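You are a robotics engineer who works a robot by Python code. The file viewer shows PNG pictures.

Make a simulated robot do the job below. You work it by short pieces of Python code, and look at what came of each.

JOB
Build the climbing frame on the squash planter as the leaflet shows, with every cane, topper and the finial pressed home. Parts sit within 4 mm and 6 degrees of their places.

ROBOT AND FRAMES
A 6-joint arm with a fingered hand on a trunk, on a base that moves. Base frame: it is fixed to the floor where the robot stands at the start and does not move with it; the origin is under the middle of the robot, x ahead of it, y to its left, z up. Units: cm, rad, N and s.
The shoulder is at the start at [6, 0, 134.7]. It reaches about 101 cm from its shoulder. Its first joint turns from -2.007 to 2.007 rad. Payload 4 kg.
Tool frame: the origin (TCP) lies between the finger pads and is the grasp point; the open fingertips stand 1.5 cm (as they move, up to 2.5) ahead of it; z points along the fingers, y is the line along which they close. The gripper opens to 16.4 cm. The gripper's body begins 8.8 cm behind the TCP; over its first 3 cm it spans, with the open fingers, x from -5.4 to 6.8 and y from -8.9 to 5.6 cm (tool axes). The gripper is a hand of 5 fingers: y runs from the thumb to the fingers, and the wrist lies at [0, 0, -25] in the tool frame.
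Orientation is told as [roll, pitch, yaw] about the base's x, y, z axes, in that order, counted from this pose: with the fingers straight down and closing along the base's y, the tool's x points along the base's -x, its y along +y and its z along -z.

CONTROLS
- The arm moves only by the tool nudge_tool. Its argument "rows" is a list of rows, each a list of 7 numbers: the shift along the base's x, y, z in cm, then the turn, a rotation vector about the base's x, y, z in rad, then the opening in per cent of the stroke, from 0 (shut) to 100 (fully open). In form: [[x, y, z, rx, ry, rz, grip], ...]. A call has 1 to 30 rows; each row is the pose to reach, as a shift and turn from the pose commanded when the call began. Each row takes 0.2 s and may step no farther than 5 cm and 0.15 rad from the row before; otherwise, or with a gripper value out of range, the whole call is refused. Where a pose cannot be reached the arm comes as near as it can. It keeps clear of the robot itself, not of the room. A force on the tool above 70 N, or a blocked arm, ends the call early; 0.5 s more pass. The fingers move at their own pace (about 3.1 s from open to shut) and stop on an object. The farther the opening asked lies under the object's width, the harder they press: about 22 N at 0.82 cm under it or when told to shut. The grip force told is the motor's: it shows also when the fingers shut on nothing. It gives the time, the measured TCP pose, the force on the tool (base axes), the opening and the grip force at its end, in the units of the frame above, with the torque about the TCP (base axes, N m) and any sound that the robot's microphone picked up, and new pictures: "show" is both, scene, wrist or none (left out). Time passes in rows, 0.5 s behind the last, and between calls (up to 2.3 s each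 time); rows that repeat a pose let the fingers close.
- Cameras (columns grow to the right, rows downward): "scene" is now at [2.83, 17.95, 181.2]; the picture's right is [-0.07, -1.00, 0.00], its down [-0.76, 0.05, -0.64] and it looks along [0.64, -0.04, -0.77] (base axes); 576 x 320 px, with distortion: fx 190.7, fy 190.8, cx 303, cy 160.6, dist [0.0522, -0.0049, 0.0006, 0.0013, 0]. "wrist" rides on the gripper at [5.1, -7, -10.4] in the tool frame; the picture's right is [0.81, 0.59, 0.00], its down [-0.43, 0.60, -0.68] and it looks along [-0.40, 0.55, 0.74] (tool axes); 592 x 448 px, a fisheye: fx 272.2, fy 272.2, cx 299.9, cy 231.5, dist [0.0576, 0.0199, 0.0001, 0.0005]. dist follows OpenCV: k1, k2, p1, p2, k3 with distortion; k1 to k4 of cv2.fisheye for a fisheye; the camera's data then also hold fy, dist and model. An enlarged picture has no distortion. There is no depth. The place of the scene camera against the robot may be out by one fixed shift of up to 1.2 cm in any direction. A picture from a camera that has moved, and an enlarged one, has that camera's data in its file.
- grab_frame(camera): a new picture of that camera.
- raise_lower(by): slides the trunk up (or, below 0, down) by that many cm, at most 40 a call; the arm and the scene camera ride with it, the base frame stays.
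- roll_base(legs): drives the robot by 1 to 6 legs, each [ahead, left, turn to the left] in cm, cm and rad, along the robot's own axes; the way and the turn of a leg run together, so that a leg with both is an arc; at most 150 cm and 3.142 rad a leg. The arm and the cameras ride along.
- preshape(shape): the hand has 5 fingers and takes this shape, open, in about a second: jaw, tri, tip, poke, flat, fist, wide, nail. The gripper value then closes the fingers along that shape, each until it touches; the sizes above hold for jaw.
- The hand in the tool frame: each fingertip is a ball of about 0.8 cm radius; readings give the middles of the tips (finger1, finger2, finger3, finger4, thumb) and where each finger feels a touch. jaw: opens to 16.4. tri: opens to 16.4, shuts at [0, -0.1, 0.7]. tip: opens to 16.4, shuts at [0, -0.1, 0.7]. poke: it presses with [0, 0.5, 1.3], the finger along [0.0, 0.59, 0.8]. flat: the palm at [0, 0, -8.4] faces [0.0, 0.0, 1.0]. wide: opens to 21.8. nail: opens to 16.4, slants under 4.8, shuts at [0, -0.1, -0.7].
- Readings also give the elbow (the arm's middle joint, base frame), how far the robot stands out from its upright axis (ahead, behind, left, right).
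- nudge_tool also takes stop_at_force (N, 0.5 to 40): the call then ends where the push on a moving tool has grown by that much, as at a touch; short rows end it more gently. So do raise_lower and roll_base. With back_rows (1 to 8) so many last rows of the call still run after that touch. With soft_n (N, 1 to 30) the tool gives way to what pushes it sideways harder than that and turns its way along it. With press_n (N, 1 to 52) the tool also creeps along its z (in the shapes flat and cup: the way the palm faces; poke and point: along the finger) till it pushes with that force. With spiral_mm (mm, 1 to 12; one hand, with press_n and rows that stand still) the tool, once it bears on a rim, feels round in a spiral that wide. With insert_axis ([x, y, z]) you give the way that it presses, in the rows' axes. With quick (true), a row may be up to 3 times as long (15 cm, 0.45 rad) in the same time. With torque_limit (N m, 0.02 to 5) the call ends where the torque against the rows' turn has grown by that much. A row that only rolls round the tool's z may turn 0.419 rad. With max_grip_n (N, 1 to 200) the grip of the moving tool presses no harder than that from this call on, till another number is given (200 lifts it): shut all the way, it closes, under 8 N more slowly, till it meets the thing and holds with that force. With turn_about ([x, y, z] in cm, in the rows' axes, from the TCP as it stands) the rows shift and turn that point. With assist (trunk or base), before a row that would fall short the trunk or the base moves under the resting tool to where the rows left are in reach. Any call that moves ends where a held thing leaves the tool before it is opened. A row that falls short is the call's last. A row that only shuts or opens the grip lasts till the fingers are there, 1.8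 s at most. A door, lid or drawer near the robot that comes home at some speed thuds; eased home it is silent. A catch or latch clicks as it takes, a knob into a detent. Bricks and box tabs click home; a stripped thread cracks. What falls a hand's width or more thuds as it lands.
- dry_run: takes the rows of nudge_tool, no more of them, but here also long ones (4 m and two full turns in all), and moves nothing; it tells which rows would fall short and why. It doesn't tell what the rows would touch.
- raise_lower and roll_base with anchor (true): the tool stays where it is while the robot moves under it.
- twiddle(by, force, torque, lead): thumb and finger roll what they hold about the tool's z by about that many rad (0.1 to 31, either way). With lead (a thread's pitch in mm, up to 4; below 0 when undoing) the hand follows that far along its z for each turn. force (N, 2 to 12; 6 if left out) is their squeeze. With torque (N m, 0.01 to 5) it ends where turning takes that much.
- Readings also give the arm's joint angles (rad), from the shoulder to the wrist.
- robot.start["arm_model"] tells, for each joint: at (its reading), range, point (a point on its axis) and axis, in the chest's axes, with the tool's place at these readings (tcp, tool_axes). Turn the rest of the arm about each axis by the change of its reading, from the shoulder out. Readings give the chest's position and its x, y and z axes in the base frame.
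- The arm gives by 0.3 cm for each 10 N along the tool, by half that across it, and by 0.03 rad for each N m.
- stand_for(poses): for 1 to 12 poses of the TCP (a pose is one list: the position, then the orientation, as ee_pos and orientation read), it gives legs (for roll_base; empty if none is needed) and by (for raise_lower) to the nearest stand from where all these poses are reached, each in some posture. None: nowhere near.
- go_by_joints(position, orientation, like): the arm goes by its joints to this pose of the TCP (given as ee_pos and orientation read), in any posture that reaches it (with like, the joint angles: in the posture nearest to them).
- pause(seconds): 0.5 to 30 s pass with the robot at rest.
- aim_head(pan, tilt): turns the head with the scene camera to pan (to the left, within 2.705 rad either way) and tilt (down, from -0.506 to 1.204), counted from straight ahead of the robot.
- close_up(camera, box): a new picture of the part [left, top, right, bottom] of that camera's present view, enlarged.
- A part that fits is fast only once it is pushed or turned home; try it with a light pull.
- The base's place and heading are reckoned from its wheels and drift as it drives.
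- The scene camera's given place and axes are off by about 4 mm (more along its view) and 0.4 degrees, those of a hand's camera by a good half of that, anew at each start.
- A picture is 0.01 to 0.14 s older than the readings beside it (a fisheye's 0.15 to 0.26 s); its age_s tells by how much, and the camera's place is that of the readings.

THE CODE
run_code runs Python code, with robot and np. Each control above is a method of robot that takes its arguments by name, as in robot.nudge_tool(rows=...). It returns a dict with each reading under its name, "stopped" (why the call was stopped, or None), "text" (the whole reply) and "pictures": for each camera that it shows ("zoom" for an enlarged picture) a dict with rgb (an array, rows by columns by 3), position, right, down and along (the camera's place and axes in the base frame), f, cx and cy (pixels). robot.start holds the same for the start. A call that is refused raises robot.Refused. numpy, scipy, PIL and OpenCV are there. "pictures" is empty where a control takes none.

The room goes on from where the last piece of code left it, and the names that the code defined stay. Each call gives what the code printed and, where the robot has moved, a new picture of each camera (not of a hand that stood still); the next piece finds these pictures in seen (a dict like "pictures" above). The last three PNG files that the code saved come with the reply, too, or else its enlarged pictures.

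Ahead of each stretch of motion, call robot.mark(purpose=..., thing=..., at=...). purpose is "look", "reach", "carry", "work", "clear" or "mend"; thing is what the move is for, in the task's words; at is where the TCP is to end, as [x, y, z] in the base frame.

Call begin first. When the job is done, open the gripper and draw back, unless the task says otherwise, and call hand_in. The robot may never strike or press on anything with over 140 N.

Request:
begin()

```text
The code runs in /workdir/runs/start0.
t: 0.0
ee_pos: [58.99, -23.52, 116.18]
orientation: [-0.001, 0.002, 0.0]
contact_force: [-0.4, 0.9, 0.9]
ft_torque: [0.02, 0.0, -0.05]
grip_width: 16.39
gripper_force: 0.0
shape: jaw
fingertips: [[8.54, -2.78, 0.72], [5.37, 7.2, 0.72], [-5.33, 7.29, 0.67], [-8.52, -2.81, 0.71], [-0.03, -9.01, 0.73]]
joint angles: [0.419, 0.585, 0.0, 1.614, 0.0, 0.942, -1.99]
elbow: [26.88, -9.09, 162.04]
trunk travel left (down, up): [-87.5, 11.5]
robot x, y, heading: [0.04, 0.09, 0.0]
stands out: [68.6, 30.8, 30.8, 33.3]
chest position: [0.25, 0.03, 134.54]
chest axes: [[1.0, 0.0, -0.0016], [0.0, 1.0, 0.0], [0.0016, 0.0, 1.0]]
head pan, tilt: [-0.07, 0.871]
at 0 s; pictures: scene, wrist
```

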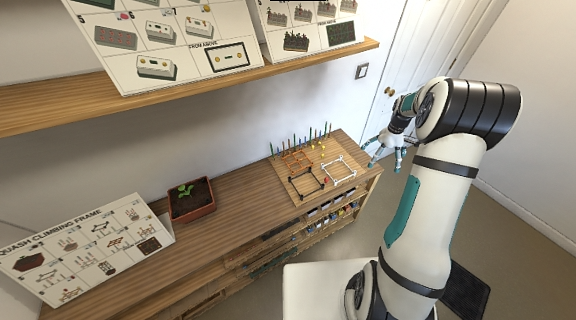

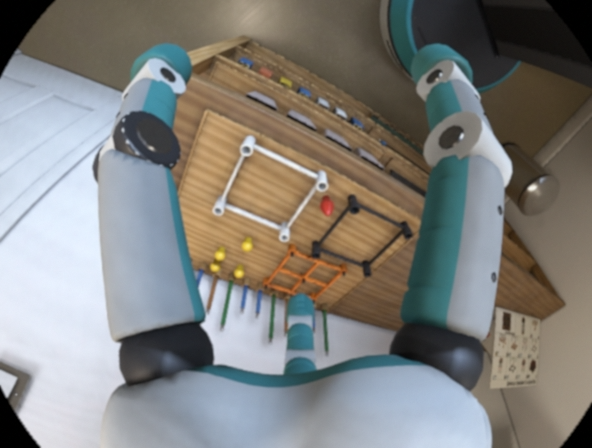

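```python
from PIL import Image
import numpy as np, json
print({k:(v if k not in('pictures','arm_model') else '..') for k,v in robot.start.items()})
print(robot.start['arm_model'])
for k,p in robot.start['pictures'].items():
    print(k,{kk:(vv if kk!='rgb' else vv.shape) for kk,vv in p.items()})
r=robot.close_up(camera='scene',box=[0,185,180,315]); print(r['text']); z=r['pictures']['zoom']; print({kk:(vv if kk!='rgb' else vv.shape) for kk,vv in z.items()})
r=robot.close_up(camera='scene',box=[255,110,375,210])
r=robot.close_up(camera='scene',box=[155,165,235,235])
```

```text
{'stopped': None, 'text': 't: 0.0\nee_pos: [58.99, -23.52, 116.18]\norientation: [-0.001, 0.002, 0.0]\ncontact_force: [-0.4, 0.9, 0.9]\nft_torque: [0.02, 0.0, -0.05]\ngrip_width: 16.39\ngripper_force: 0.0\nshape: jaw\nfingertips: [[8.54, -2.78, 0.72], [5.37, 7.2, 0.72], [-5.33, 7.29, 0.67], [-8.52, -2.81, 0.71], [-0.03, -9.01, 0.73]]\njoint angles: [0.419, 0.585, 0.0, 1.614, 0.0, 0.942, -1.99]\nelbow: [26.88, -9.09, 162.04]\ntrunk travel left (down, up): [-87.5, 11.5]\nrobot x, y, heading: [0.04, 0.09, 0.0]\nstands out: [68.6, 30.8, 30.8, 33.3]\nchest position: [0.25, 0.03, 134.54]\nchest axes: [[1.0, 0.0, -0.0016], [0.0, 1.0, 0.0], [0.0016, 0.0, 1.0]]\nhead pan, tilt: [-0.07, 0.871]', 't': 0.0, 'ee_pos': [58.99, -23.52, 116.18], 'orientation': [-0.001, 0.002, 0.0], 'contact_force': [-0.4, 0.9, 0.9], 'ft_torque': [0.02, 0.0, -0.05], 'grip_width': 16.39, 'gripper_force': 0.0, 'shape': 'jaw', 'fingertips': [[8.54, -2.78, 0.72], [5.37, 7.2, 0.72], [-5.33, 7.29, 0.67], [-8.52, -2.81, 0.71], [-0.03, -9.01, 0.73]], 'joint angles': [0.419, 0.585, 0.0, 1.614, 0.0, 0.942, -1.99], 'elbow': [26.88, -9.09, 162.04], 'trunk travel left (down, up)': [-87.5, 11.5], 'robot x, y, heading': [0.04, 0.09, 0.0], 'stands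 out': [68.6, 30.8, 30.8, 33.3], 'chest position': [0.25, 0.03, 134.54], 'chest axes': [[1.0, 0.0, -0.0016], [0.0, 1.0, 0.0], [0.0016, 0.0, 1.0]], 'head pan, tilt': [-0.07, 0.871], 'pictures': '..', 'arm_model': '..'}
{'at': [0.41818, 0.58469, 0.0, 1.6146, 0.00017, 0.94178, -1.98933], 'range': [[-1.95477, 1.95477], [-0.31416, 2.70526], [0.0, 0.0], [0.03491, 2.56563], [-2.86234, 2.86234], [-1.41372, 1.41372], [-3.00197, 3.00197]], 'point': [[5.8, 0.0, -9.96], [5.78, 0.0, 0.04], [11.1, -2.37, 8.88], [26.5, -9.22, 27.34], [38.16, -14.4, 22.91], [58.51, -23.44, 6.78], [58.52, -23.44, -0.22]], 'axis': [[0.0016, 0.0, -1.0], [0.4062, 0.9138, 0.0006], [0.0, 0.0, 0.0], [0.4062, 0.9138, 0.0006], [0.7402, -0.3286, -0.5866], [0.4063, 0.9137, 0.0008], [0.0023, -0.0001, -1.0]], 'slides': [False, False, False, False, False, False, False], 'tcp': [58.56, -23.44, -18.22], 'tool_axes': [[-1.0, -0.0001, -0.0023], [-0.0001, 1.0, -0.0001], [0.0023, -0.0001, -1.0]]}
scene {'position': array([  2.83,  17.95, 181.2 ]), 'right': array([-6.970e-02, -9.976e-01,  1.000e-04]), 'down': array([-0.7641,  0.0533, -0.6428]), 'along': array([ 0.6413, -0.0449, -0.766 ]), 'f': 190.7, 'cx': 303.0, 'cy': 160.6, 'fy': 190.8, 'dist': array([ 0.0522, -0.0049,  0.0006,  0.0013,  0.    ]), 'model': 'radial', 'age_s': 0.078, 'rgb': (320, 576, 3)}
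wrist {'position': array([ 53.78, -30.48, 126.56]), 'right': array([-8.093e-01,  5.875e-01,  2.000e-04]), 'down': array([0.4327, 0.5959, 0.6766]), 'along': array([ 0.3974,  0.5476, -0.7364]), 'f': 272.2, 'cx': 299.9, 'cy': 231.5, 'fy': 272.2, 'dist': array([0.0576, 0.0199, 0.0001, 0.0005]), 'model': 'fisheye', 'age_s': 0.222, 'rgb': (448, 592, 3)}
2.56 times; it has an f, cx and cy of its own
{'position': array([  2.83,  17.95, 181.2 ]), 'right': array([-6.970e-02, -9.976e-01,  1.000e-04]), 'down': array([-0.7641,  0.0533, -0.6428]), 'along': array([ 0.6413, -0.0449, -0.766 ]), 'f': 487.4, 'cx': 715.4, 'cy': -57.0, 'age_s': 0.078, 'rgb': (320, 576, 3)}
at 0 s; pictures: 002_zoom.png, 003_zoom.png, 004_zoom.png
```

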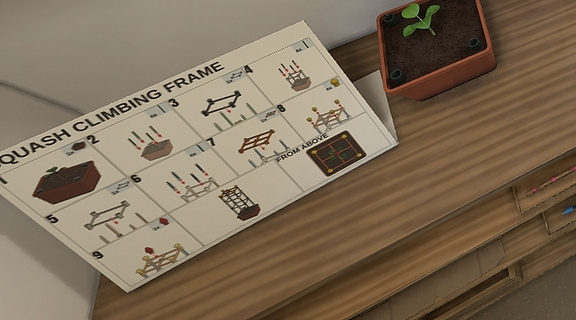

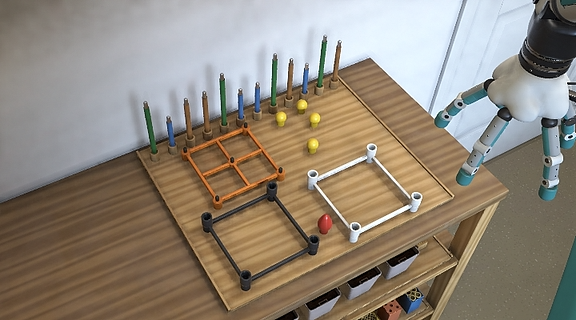

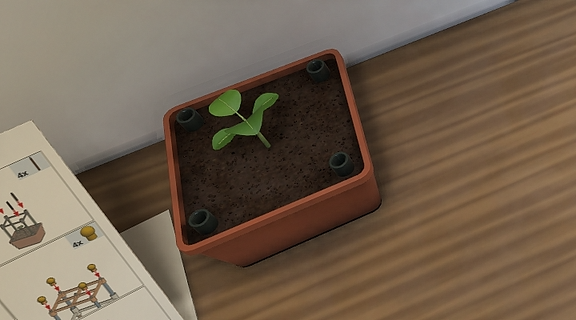

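```python
import cv2
def zoom(box,cam='scene'):
    return robot.close_up(camera=cam,box=[float(b) for b in box])['pictures']['zoom']
def save(a,name,s=1):
    im=Image.fromarray(np.ascontiguousarray(a).astype(np.uint8))
    if s!=1: im=im.resize((int(im.width*s),int(im.height*s)),Image.LANCZOS)
    im.save(name)
def zc(cx,cy,k=6,cam='scene'):
    W,H=(576,320) if cam=='scene' else (592,448)
    w,h=W/k,H/k
    return zoom([cx-w/2,cy-h/2,cx+w/2,cy+h/2],cam)
zs=[zc(48,265),zc(120,225),zc(110,255)]
for i,z in enumerate(zs):
    print(z['f'],z['cx'],z['cy'])
    save(z['rgb'],f'l{i}.png',2)
```

```text
1172.9 1721.9 -436.8
1159.0 1350.0 -215.6
1159.0 1399.9 -385.3
at 0 s; pictures: l0.png, l1.png, l2.png
```

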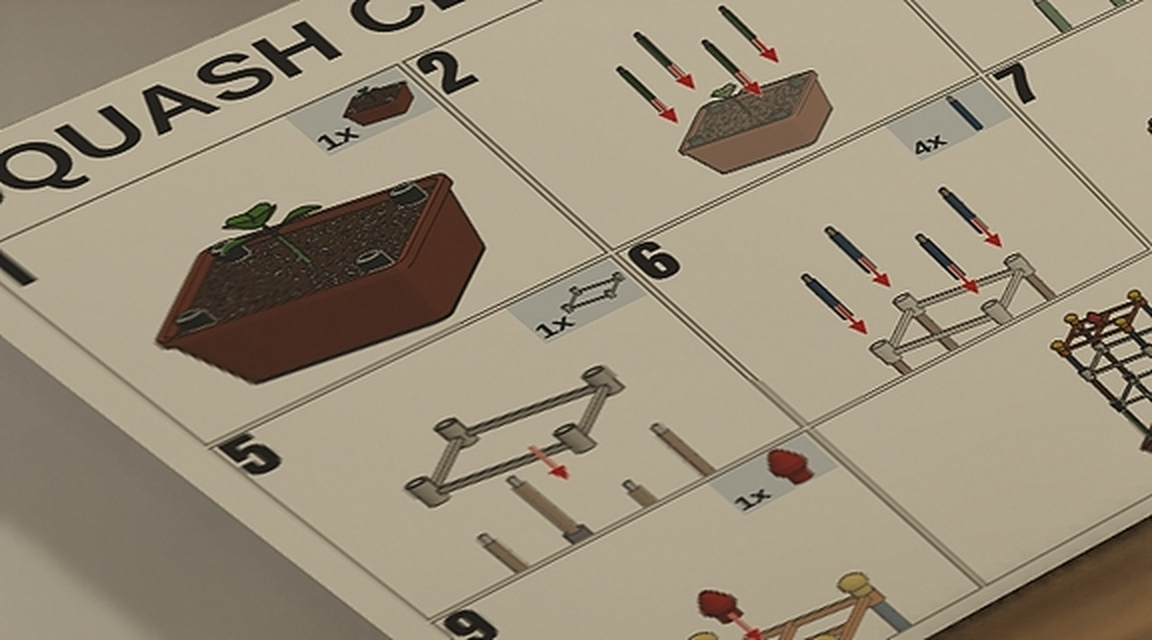

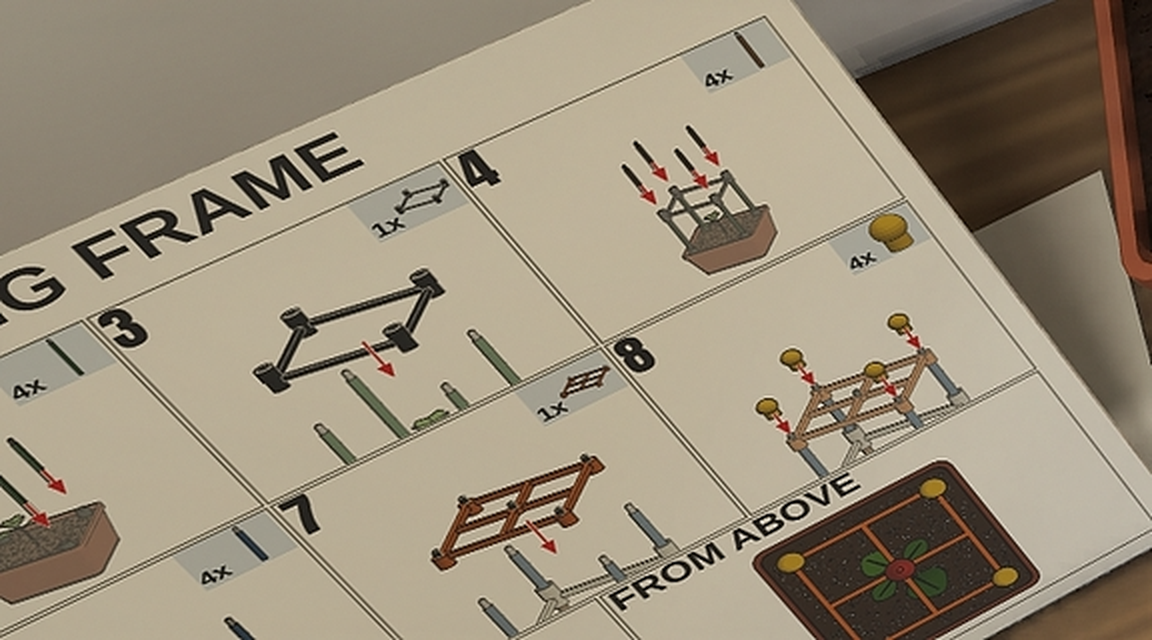

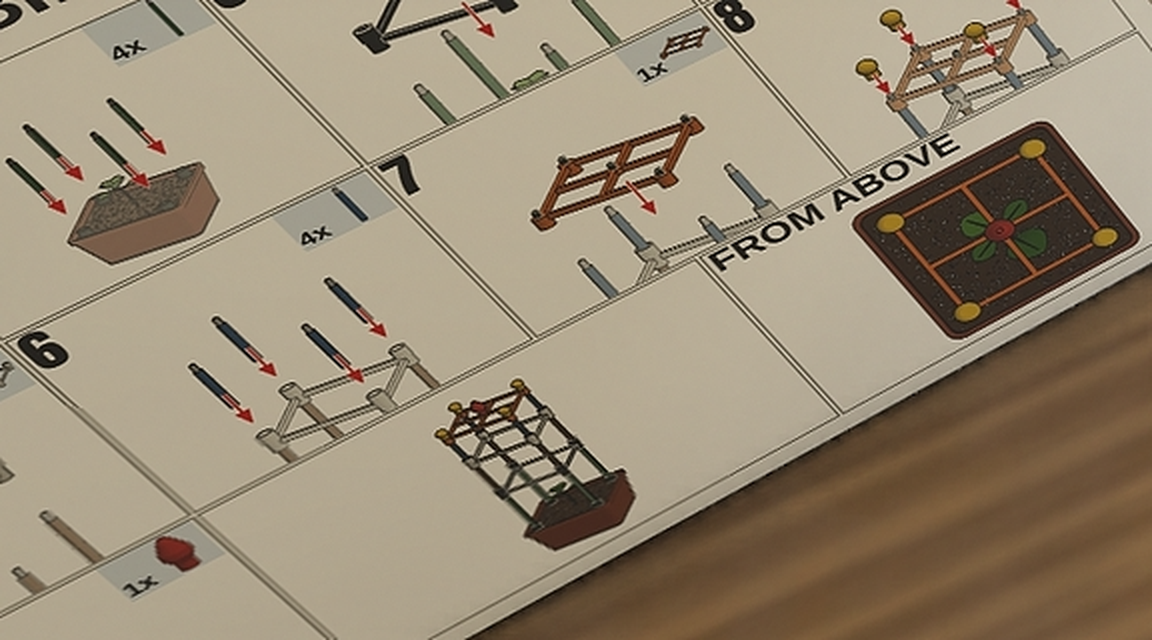

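```python
zs=[zc(305,145),zc(320,178),zc(192,200)]
for i,z in enumerate(zs):
    print(z['f'],z['cx'],z['cy'])
    save(z['rgb'],f'l{i}.png',2.5)
```

```text
1145.5 276.2 253.1
1147.2 186.9 55.6
1148.9 941.0 -73.6
at 0 s; pictures: l0.png, l1.png, l2.png
```

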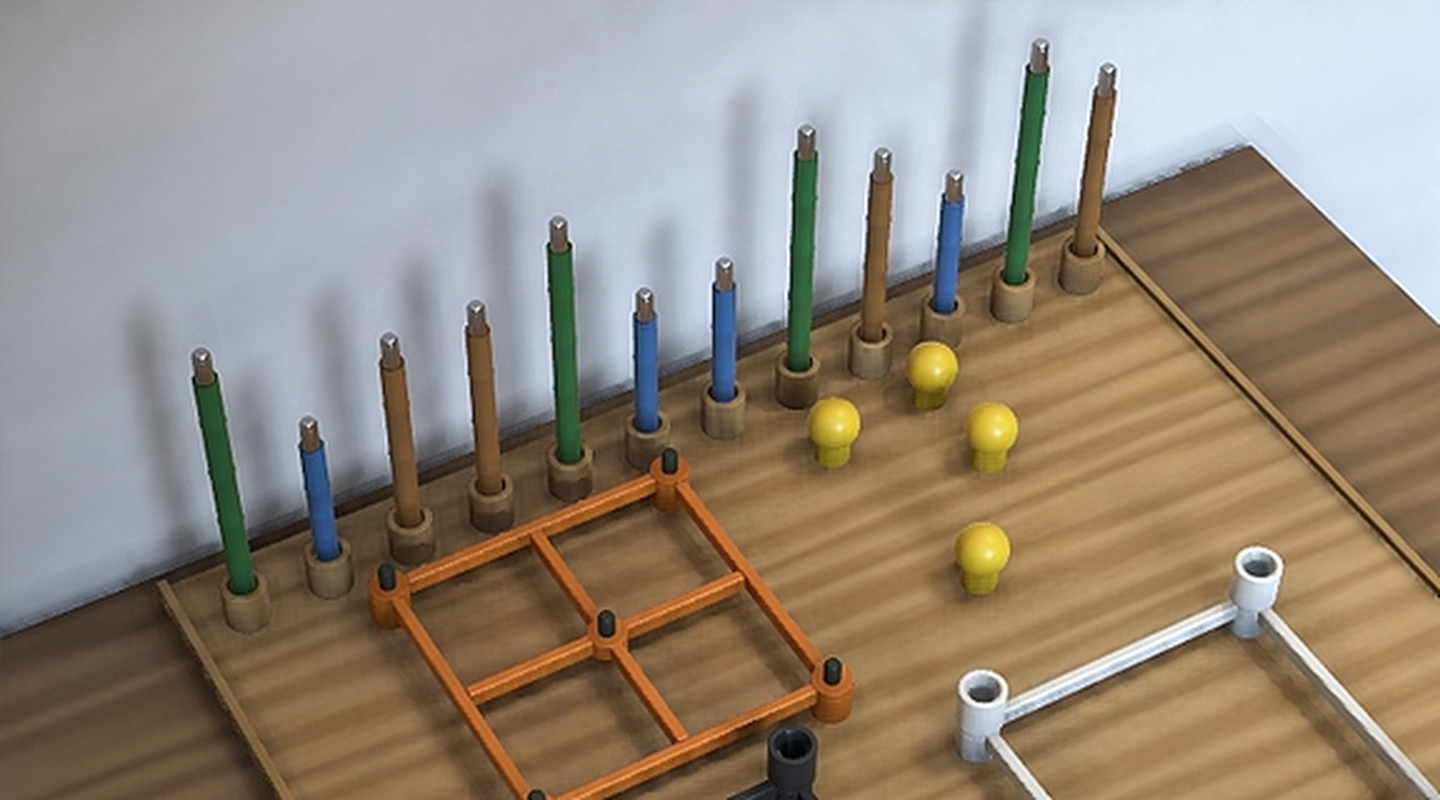

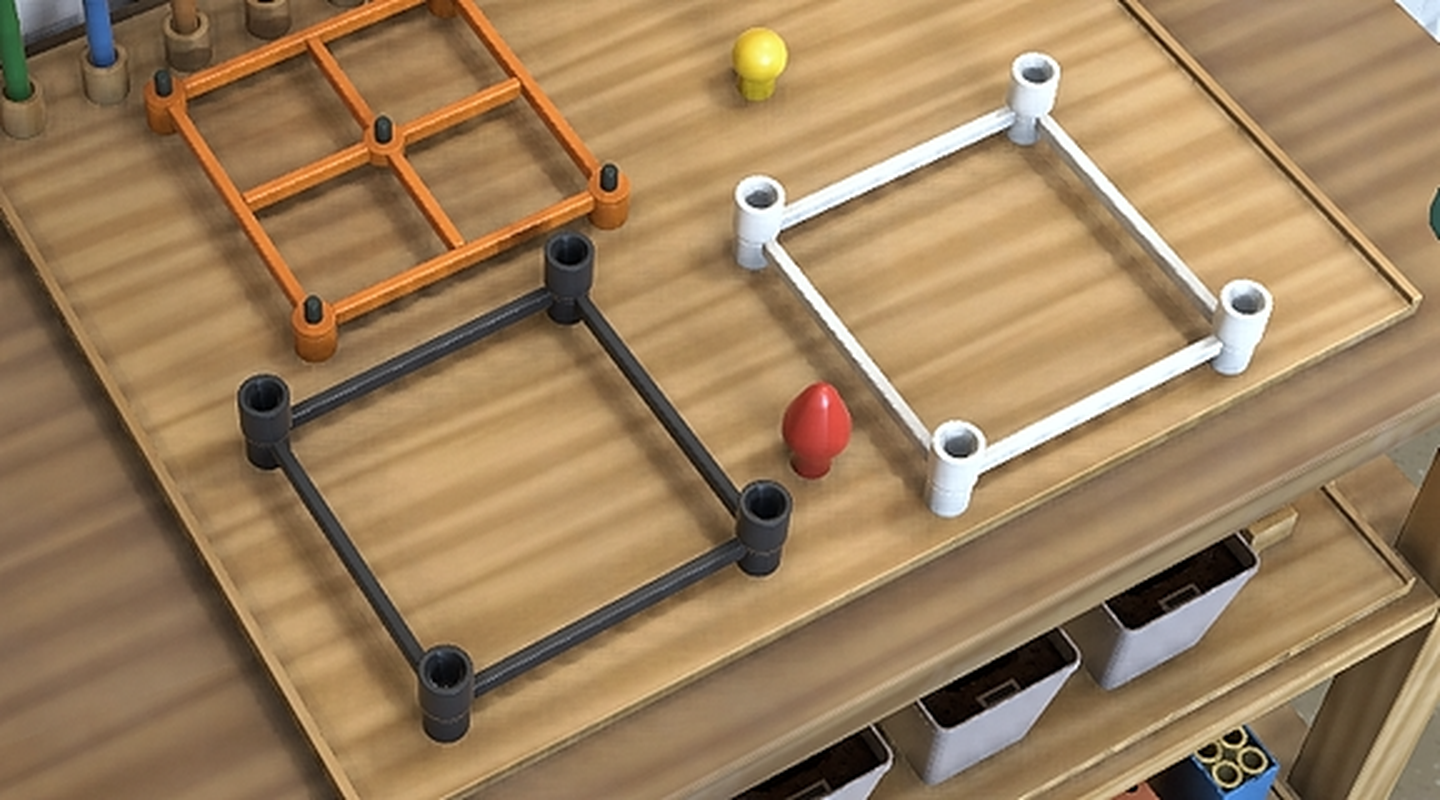

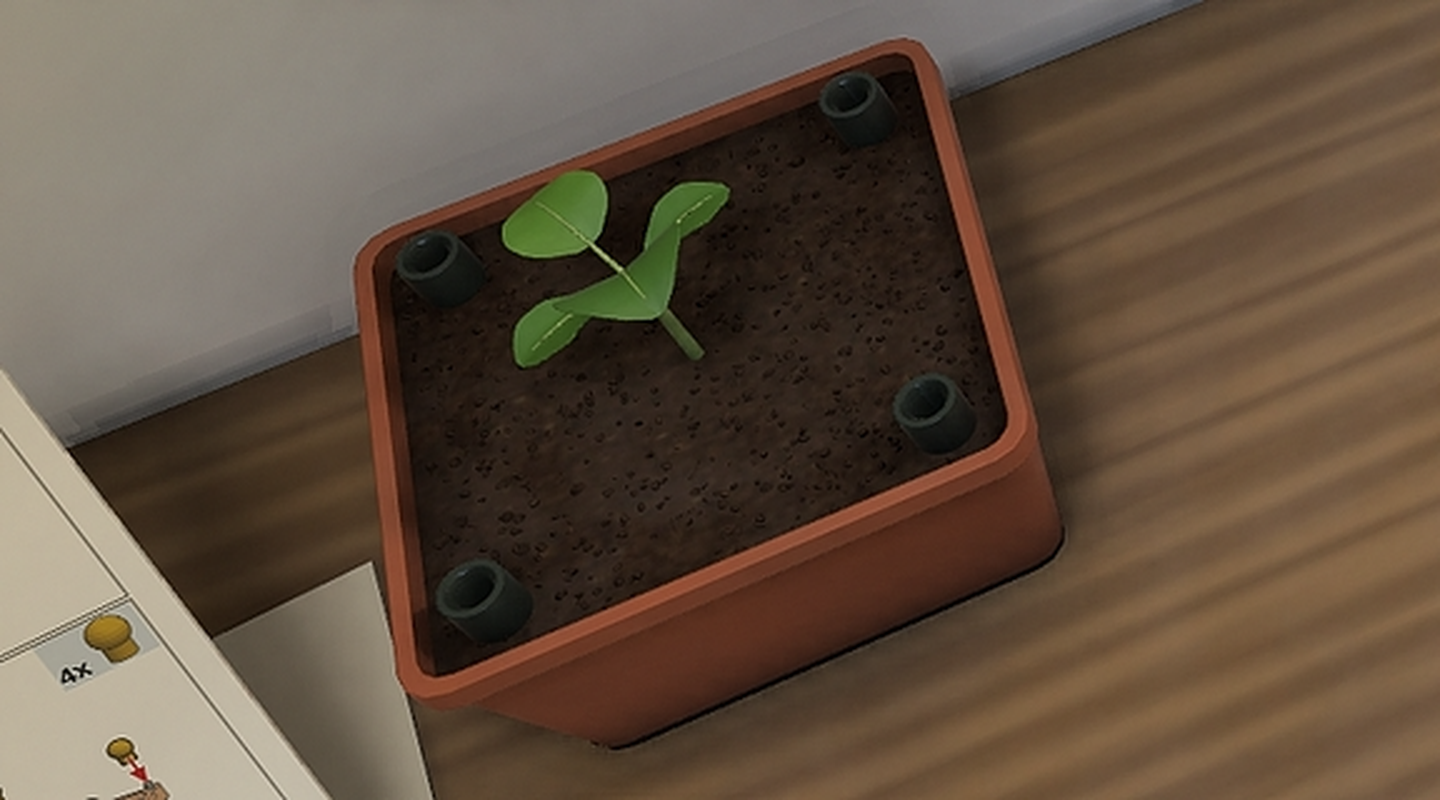

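```python
Z0=zs
def ray(p,u,v):
    if 'dist' in p and p.get('model') is not None:
        K=np.array([[p['f'],0,p['cx']],[0,p.get('fy',p['f']),p['cy']],[0,0,1.]])
        pt=np.array([[[u,v]]],float)
        if p['model']=='fisheye': x,y=cv2.fisheye.undistortPoints(pt,K,np.array(p['dist'],float))[0,0]
        else: x,y=cv2.undistortPoints(pt,K,np.array(p['dist'],float))[0,0]
    else:
        x,y=(u-p['cx'])/p['f'],(v-p['cy'])/p['f']
    d=p['right']*x+p['down']*y+p['along']
    return np.array(p['position'],float),d/np.linalg.norm(d)
def proj(p,P):
    P=np.atleast_2d(np.array(P,float))-p['position']
    c=np.stack([P@p['right'],P@p['down'],P@p['along']],1)
    if 'dist' in p and p.get('model') is not None:
        K=np.array([[p['f'],0,p['cx']],[0,p.get('fy',p['f']),p['cy']],[0,0,1.]])
        if p['model']=='fisheye': o=cv2.fisheye.projectPoints(c.reshape(-1,1,3),np.zeros(3),np.zeros(3),K,np.array(p['dist'],float))[0].reshape(-1,2)
        else: o=cv2.projectPoints(c,np.zeros(3),np.zeros(3),K,np.array(p['dist'],float))[0].reshape(-1,2)
    else: o=np.stack([p['cx']+p['f']*c[:,0]/c[:,2],p['cy']+p['f']*c[:,1]/c[:,2]],1)
    return o if len(o)>1 else o[0]
def atz(p,u,v,z):
    o,d=ray(p,u,v); return o+d*(z-o[2])/d[2]
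def tri(rays):
    A=np.zeros((3,3));b=np.zeros(3)
    for o,d in rays:
        M=np.eye(3)-np.outer(d,d);A+=M;b+=M@o
    P=np.linalg.solve(A,b)
    return P,[round(float(np.linalg.norm(np.cross(P-o,d))),2) for o,d in rays]
def U(x,s): return (x+0.5)/s-0.5
np.set_printoptions(precision=2,suppress=True,linewidth=150)
W0=[zc(275,190,4,'wrist'),zc(355,235,4,'wrist'),zc(265,290,3.5,'wrist')]
for i,z in enumerate(W0):
    print(z['f'],z['cx'],z['cy'],z['along'],z['rgb'].shape)
    save(z['rgb'],f'l{i}.png',2)
```

```text
1021.6 399.2 464.5 [ 0.4   0.55 -0.74] (592, 592, 3)
1015.3 71.5 281.3 [ 0.4   0.55 -0.74] (592, 592, 3)
861.5 423.6 87.9 [ 0.4   0.55 -0.74] (592, 592, 3)
at 0 s; pictures: l0.png, l1.png, l2.png
```

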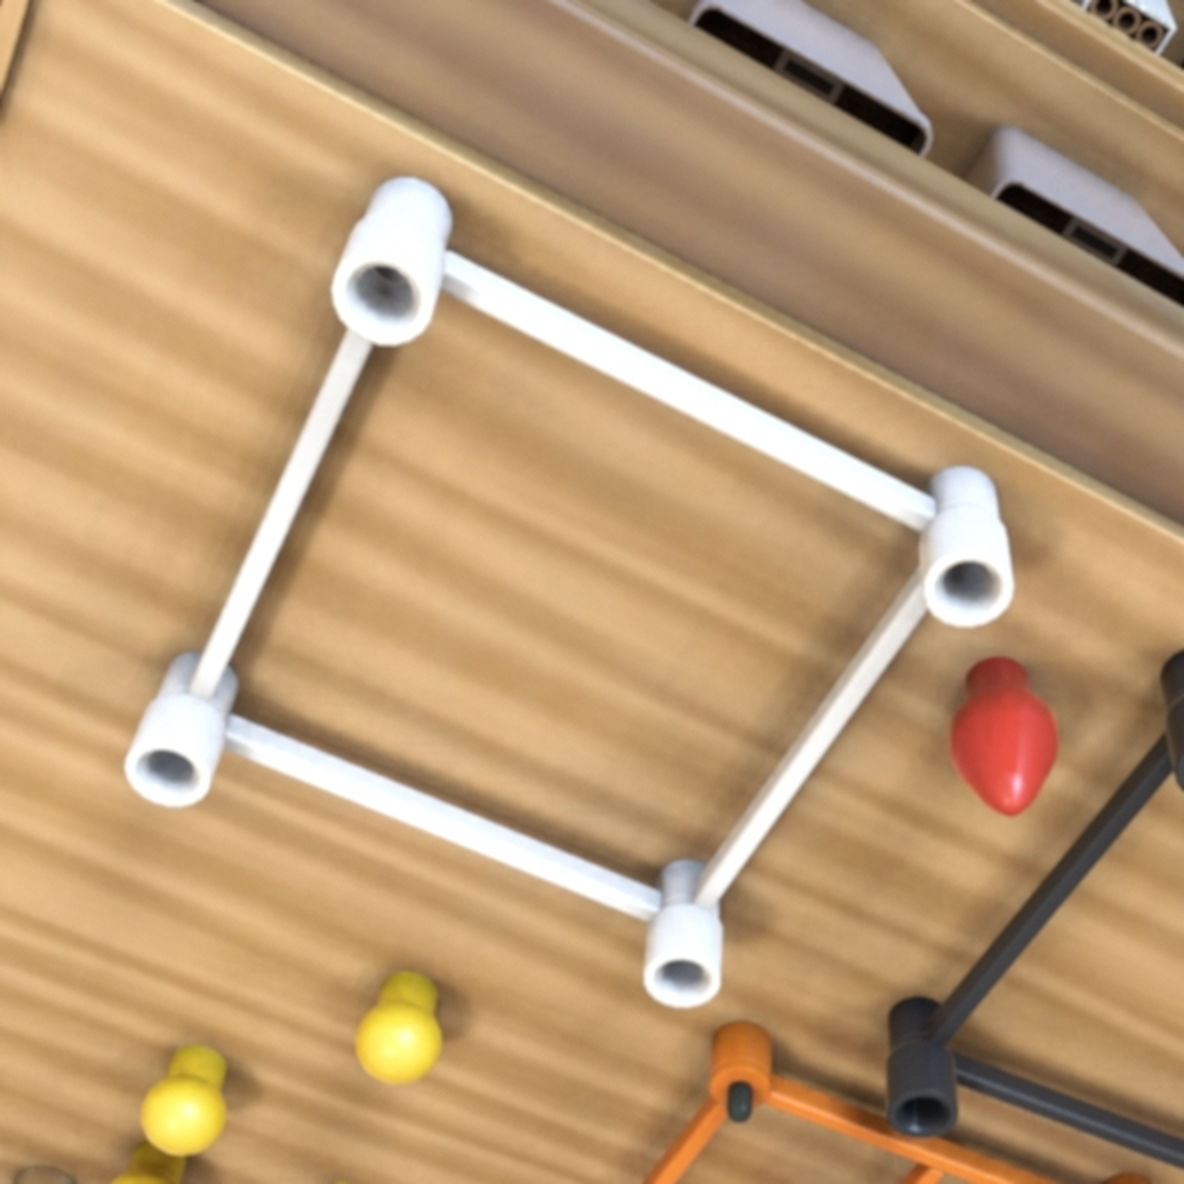

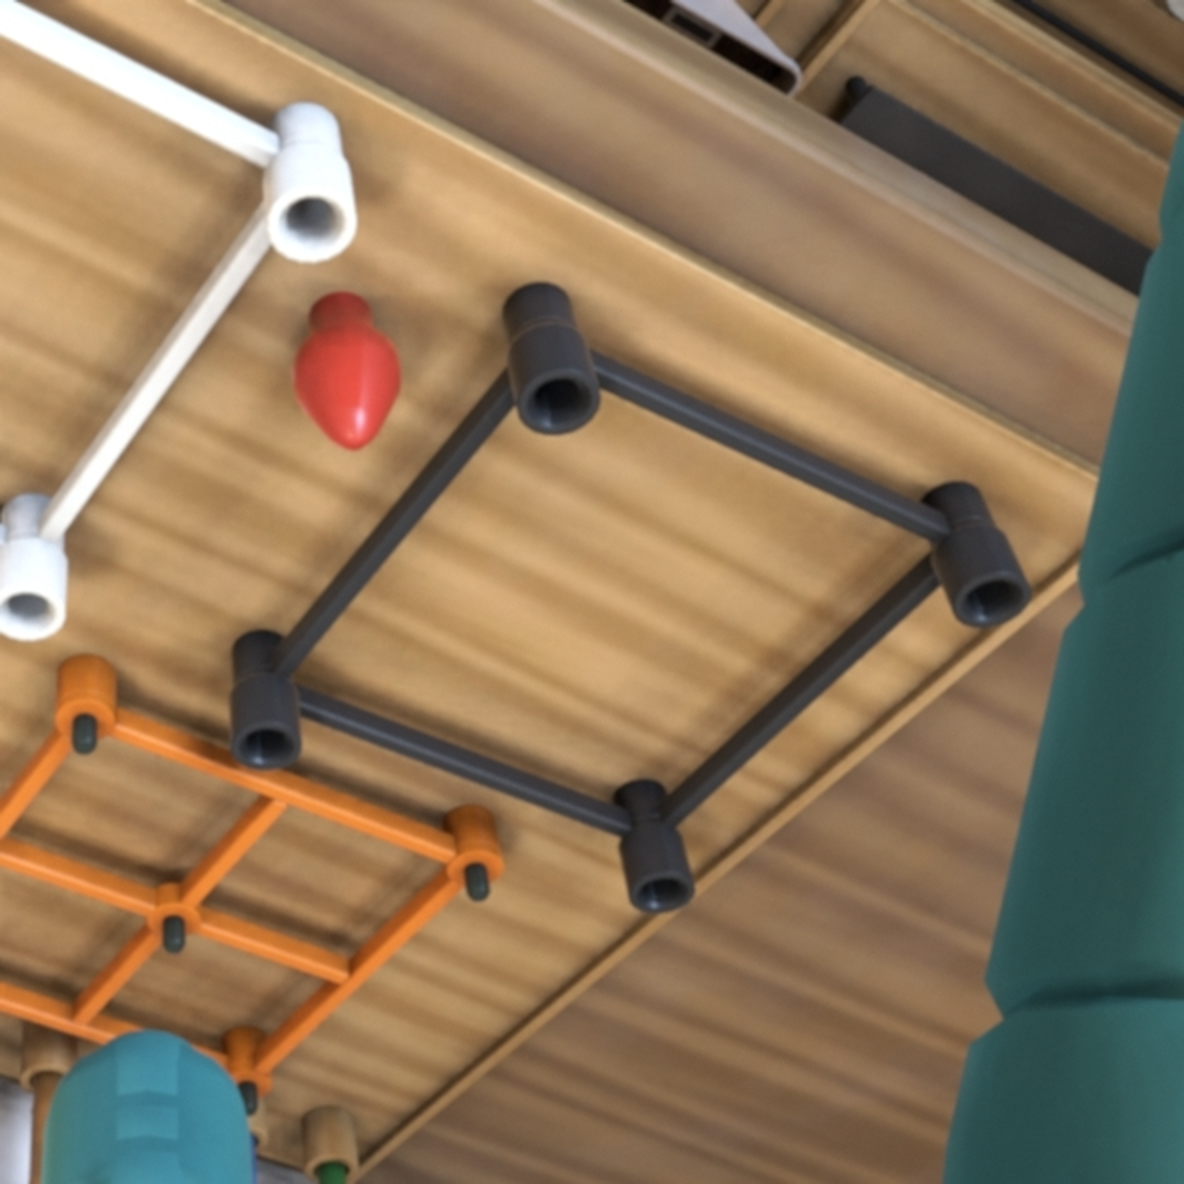

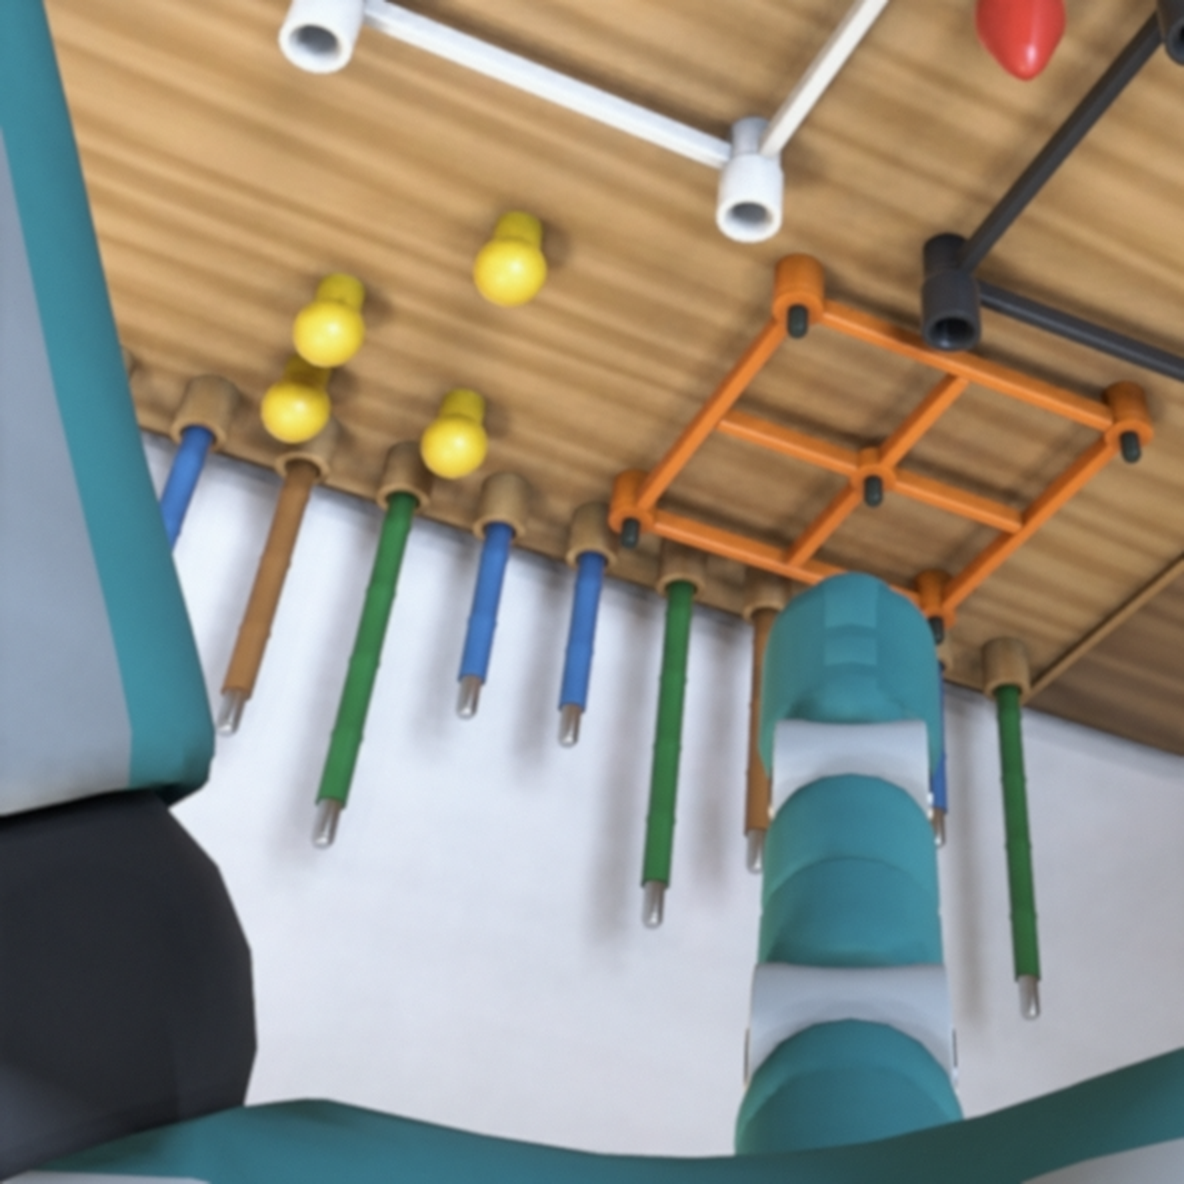

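```python
def R(p,xy,s): return ray(p,U(xy[0],s),U(xy[1],s))
pairs={'wA':(1,(760,193),0,(682,975)),'wB':(1,(1036,72),0,(167,770)),'wC':(1,(1246,299),0,(385,293)),'wD':(1,(958,440),0,(968,588)),
'bE':(1,(264,394),1,(661,890)),'bF':(1,(569,252),1,(266,745)),'bG':(1,(765,501),1,(558,400)),'bH':(1,(446,667),1,(992,598)),
'oNR':(1,(609,172),2,(797,327)),'oC':(1,(383,123),2,(873,496)),'oFR':(0,(669,456),2,(630,538)),'oNL':(1,(313,303),2,(1131,451)),
'c1':(0,(202,355),2,(1031,1011)),'c2':(0,(309,423),2,(940,840)),'c4':(0,(476,307),2,(757,866)),'c5':(0,(558,222),2,(653,918)),'c6':(0,(644,295),2,(568,738)),'c7':(0,(724,264),2,(467,709)),'c8':(0,(807,132),2,(323,839)),'c9':(0,(882,155),2,(227,727)),
'y1':(0,(982,547),2,(510,271)),'y2':(0,(992,428),2,(329,331)),'y3':(0,(932,366),2,(295,409)),'y4':(0,(833,422),2,(454,444)),
'fin_tip':(1,(821,384),1,(353,445))}
P0={}
for k,(i,a,j,b) in pairs.items():
    P,e=tri([R(Z0[i],a,2.5),R(W0[j],b,2)]);P0[k]=P;print(k,P,e)
for a,b in [('wA','wB'),('wB','wC'),('wC','wD'),('wD','wA'),('bE','bF'),('bF','bG'),('bG','bH'),('bH','bE'),('oNR','oFR'),('oNR','oNL'),('c1','c5'),('c5','c8')]:
    d=P0[b]-P0[a];print(a,b,np.linalg.norm(d).round(2),np.degrees(np.arctan2(d[1],d[0])).round(1))
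```

```text
wA [79.83 -0.07 84.83] [0.15, 0.15]
wB [ 86.31 -13.49  84.41] [0.2, 0.2]
wC [ 72.69 -19.71  84.61] [0.02, 0.02]
wD [66.33 -6.24 85.02] [0.08, 0.08]
bE [70.69 21.6  85.16] [0.29, 0.29]
bF [77.29  8.49 84.95] [0.3, 0.3]
bG [64.01  1.93 85.09] [0.13, 0.13]
bH [57.4  15.04 85.34] [0.2, 0.2]
oNR [82.5   6.19 83.72] [0.26, 0.26]
oC [86.01 15.96 83.8 ] [0.3, 0.3]
oFR [95.91 12.49 83.65] [0.36, 0.36]
oNL [76.1  19.45 83.91] [0.28, 0.28]
c1 [89.79 32.25 97.74] [0.46, 0.46]
c2 [91.46 28.47 91.62] [0.38, 0.38]
c4 [95.18 20.91 94.6 ] [0.43, 0.43]
c5 [97.03 17.12 97.59] [0.39, 0.39]
c6 [98.87 13.36 91.32] [0.41, 0.41]
c7 [100.68   9.55  91.27] [0.37, 0.37]
c8 [102.41   5.69  97.5 ] [0.43, 0.43]
c9 [104.31   1.93  94.3 ] [0.42, 0.42]
y1 [89.7  -1.53 82.88] [0.23, 0.23]
y2 [97.43 -3.1  82.76] [0.3, 0.3]
y3 [101.85  -0.77  82.77] [0.33, 0.33]
y4 [98.38  4.45 82.77] [0.32, 0.32]
fin_tip [68.58 -0.87 86.38] [0.15, 0.15]
wA wB 14.92 -64.2
wB wC 14.98 -155.5
wC wD 14.9 115.3
wD wA 14.85 24.6
bE bF 14.68 -63.3
bF bG 14.81 -153.7
bG bH 14.69 116.8
bH bE 14.82 26.3
oNR oFR 14.82 25.2
oNR oNL 14.73 115.8
c1 c5 16.77 -64.4
c5 c8 12.63 -64.8
at 0 s; pictures: none, as the robot has not moved
```

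```python
sk=[(427,255),(849,94),(925,398),(470,588)]
for z in (86,88,90,92,94):
    Q=[atz(Z0[2],U(a,2.5),U(b,2.5),z) for a,b in sk]
    print(z,[q[:2] for q in Q],[np.linalg.norm(Q[i]-Q[(i+1)%4]).round(2) for i in range(4)],[np.degrees(np.arctan2(*(Q[(i+1)%4]-Q[i])[1::-1])).round(1) for i in range(4)])
th=np.radians(25.5); eA=np.array([np.cos(th),np.sin(th),0]); eL=np.array([-np.sin(th),np.cos(th),0])
def AL(P): return np.array([P@eA,P@eL,P[2]])
print('planter bottom corners',[AL(atz(Z0[2],U(a,2.5),U(b,2.5),79.8)) for a,b in [(615,748),(1060,550)]])
print('wall',[AL(atz(Z0[2],U(a,2.5),U(b,2.5),79.8)) for a,b in [(75,445),(1190,2)]],[AL(atz(Z0[0],U(a,2.5),U(b,2.5),79.8)) for a,b in [(2,637),(1252,147)]])
for k in P0: print(k,AL(P0[k]))
S=robot.start['pictures']['scene']
print('front edge',[AL(atz(S,a,b,79.8)) for a,b in [(383,170),(300,212),(100,312)]])
save(S['rgb'],'l0.png',2.5)
z=zoom([0,0,400,150]);save(z['rgb'],'l1.png',2.5)
```

```text
86 [array([65.79, 87.6 ]), array([72.27, 73.44]), array([58.21, 67.03]), array([51.7 , 81.19])] [np.float64(15.58), np.float64(15.45), np.float64(15.59), np.float64(15.48)] [np.float64(-65.4), np.float64(-155.5), np.float64(114.7), np.float64(24.5)]
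88 [array([64.46, 86.14]), array([70.81, 72.28]), array([57.05, 65.99]), array([50.67, 79.86])] [np.float64(15.25), np.float64(15.13), np.float64(15.26), np.float64(15.16)] [np.float64(-65.4), np.float64(-155.5), np.float64(114.7), np.float64(24.5)]
90 [array([63.14, 84.68]), array([69.35, 71.11]), array([55.89, 64.96]), array([49.64, 78.53])] [np.float64(14.92), np.float64(14.81), np.float64(14.93), np.float64(14.83)] [np.float64(-65.4), np.float64(-155.5), np.float64(114.7), np.float64(24.5)]
92 [array([61.82, 83.21]), array([67.9 , 69.95]), array([54.72, 63.93]), array([48.62, 77.2 ])] [np.float64(14.59), np.float64(14.48), np.float64(14.61), np.float64(14.51)] [np.float64(-65.4), np.float64(-155.5), np.float64(114.7), np.float64(24.5)]
94 [array([60.5 , 81.75]), array([66.44, 68.78]), array([53.56, 62.9 ]), array([47.59, 75.87])] [np.float64(14.27), np.float64(14.16), np.float64(14.28), np.float64(14.18)] [np.float64(-65.4), np.float64(-155.5), np.float64(114.7), np.float64(24.5)]
planter bottom corners [array([77.02, 49.57, 79.8 ]), array([76.89, 33.69, 79.8 ])]
wall [array([100.22,  66.01,  79.8 ]), array([100.18,  22.55,  79.8 ])] [array([99.83,  0.88, 79.8 ]), array([ 99.26, -70.1 ,  79.8 ])]
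wA [ 72.02 -34.43  84.83]
wB [ 72.09 -49.34  84.41]
wC [ 57.12 -49.09  84.61]
wD [ 57.18 -34.19  85.02]
bE [ 73.1  -10.93  85.16]
bF [ 73.42 -25.61  84.95]
bG [ 58.61 -25.82  85.09]
bH [ 58.28 -11.14  85.34]
oNR [ 77.13 -29.93  83.72]
oC [ 84.5  -22.62  83.8 ]
oFR [ 91.94 -30.02  83.65]
oNL [ 77.06 -15.2   83.91]
c1 [94.93 -9.55 97.74]
c2 [ 94.81 -13.67  91.62]
c4 [ 94.91 -22.1   94.6 ]
c5 [ 94.95 -26.32  97.59]
c6 [ 94.99 -30.51  91.32]
c7 [ 94.99 -34.72  91.27]
c8 [ 94.88 -38.95  97.5 ]
c9 [ 94.98 -43.16  94.3 ]
y1 [ 80.3  -40.    82.88]
y2 [ 86.61 -44.74  82.76]
y3 [ 91.6  -44.54  82.77]
y4 [ 90.71 -38.34  82.77]
fin_tip [ 61.53 -30.31  86.38]
front edge [array([ 51.32, -68.9 ,  79.8 ]), array([52.25, -6.82, 79.8 ]), array([55.66, 82.92, 79.8 ])]
at 0 s; pictures: l0.png, l1.png
```

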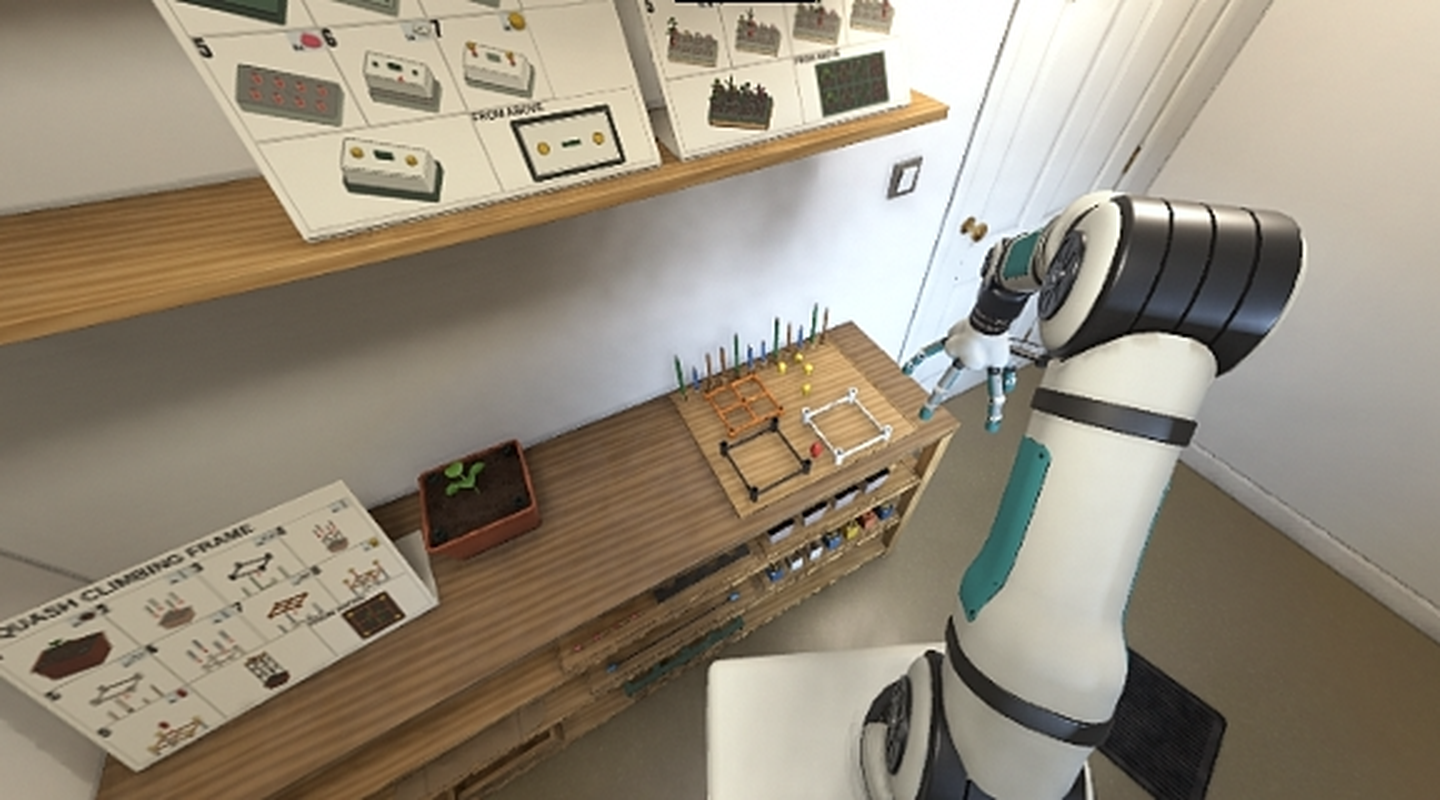

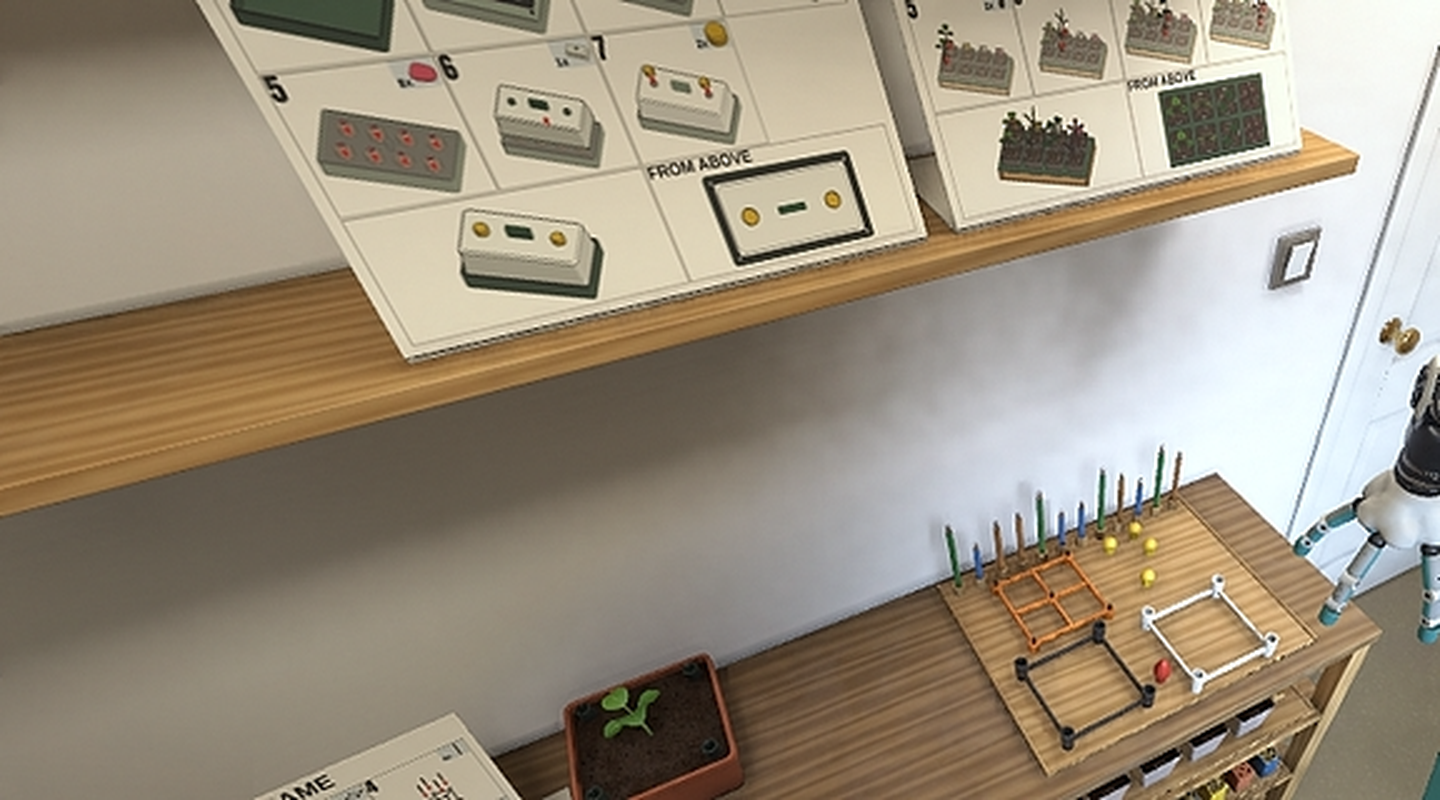

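```python
def atA(p,u,v,A):
    o,d=ray(p,u,v); return o+d*(A-o@eA)/(d@eA)
zsf=z
for A in (100,102):
    b=[AL(atA(zsf,U(a,2.5),U(b,2.5),A)) for a,b in [(2,335),(348,269),(1303,131)]]
    print('back',b)
    zt=np.mean([q[2] for q in b])
    print('front top',[AL(atz(zsf,U(a,2.5),U(b,2.5),zt)) for a,b in [(2,487),(410,372),(940,245),(1357,157)]])
    Af=AL(atz(zsf,U(410,2.5),U(372,2.5),zt))[0]
    print('front low',[AL(atA(zsf,U(a,2.5),U(b,2.5),Af)) for a,b in [(2,515),(1355,170)]])
print('leaflet corners',[AL(atz(S,U(a,2.5),U(b,2.5),79.8)) for a,b in [(438,605),(137,770),(420,532)]])
z1=zc(350,140,6);save(z1['rgb'],'l0.png',2)
z2=zc(360,45,6);save(z2['rgb'],'l1.png',2)
z3=zc(60,290,6);save(z3['rgb'],'l2.png',2)
```

```text
back [array([100.  ,  63.55, 149.57]), array([100.  ,  40.11, 149.38]), array([100.  , -74.66, 142.69])]
front top [array([ 80.42,  60.74, 147.22]), array([ 82.75,  36.31, 147.22]), array([ 82.53, -10.27, 147.22]), array([ 79.31, -63.92, 147.22])]
front low [array([ 82.75,  63.91, 144.12]), array([ 82.75, -68.13, 143.95])]
back [array([102.  ,  64.63, 148.87]), array([102.  ,  40.67, 148.68]), array([102.  , -76.66, 141.83])]
front top [array([ 81.99,  61.76, 146.46]), array([ 84.36,  36.78, 146.46]), array([ 84.15, -10.83, 146.46]), array([ 80.85, -65.68, 146.46])]
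front low [array([ 84.36,  65.  , 143.29]), array([ 84.36, -69.98, 143.11])]
leaflet corners [array([69.87, 55.13, 79.8 ]), array([66.58, 98.07, 79.8 ]), array([88.67, 56.78, 79.8 ])]
at 0 s; pictures: l0.png, l1.png, l2.png
```

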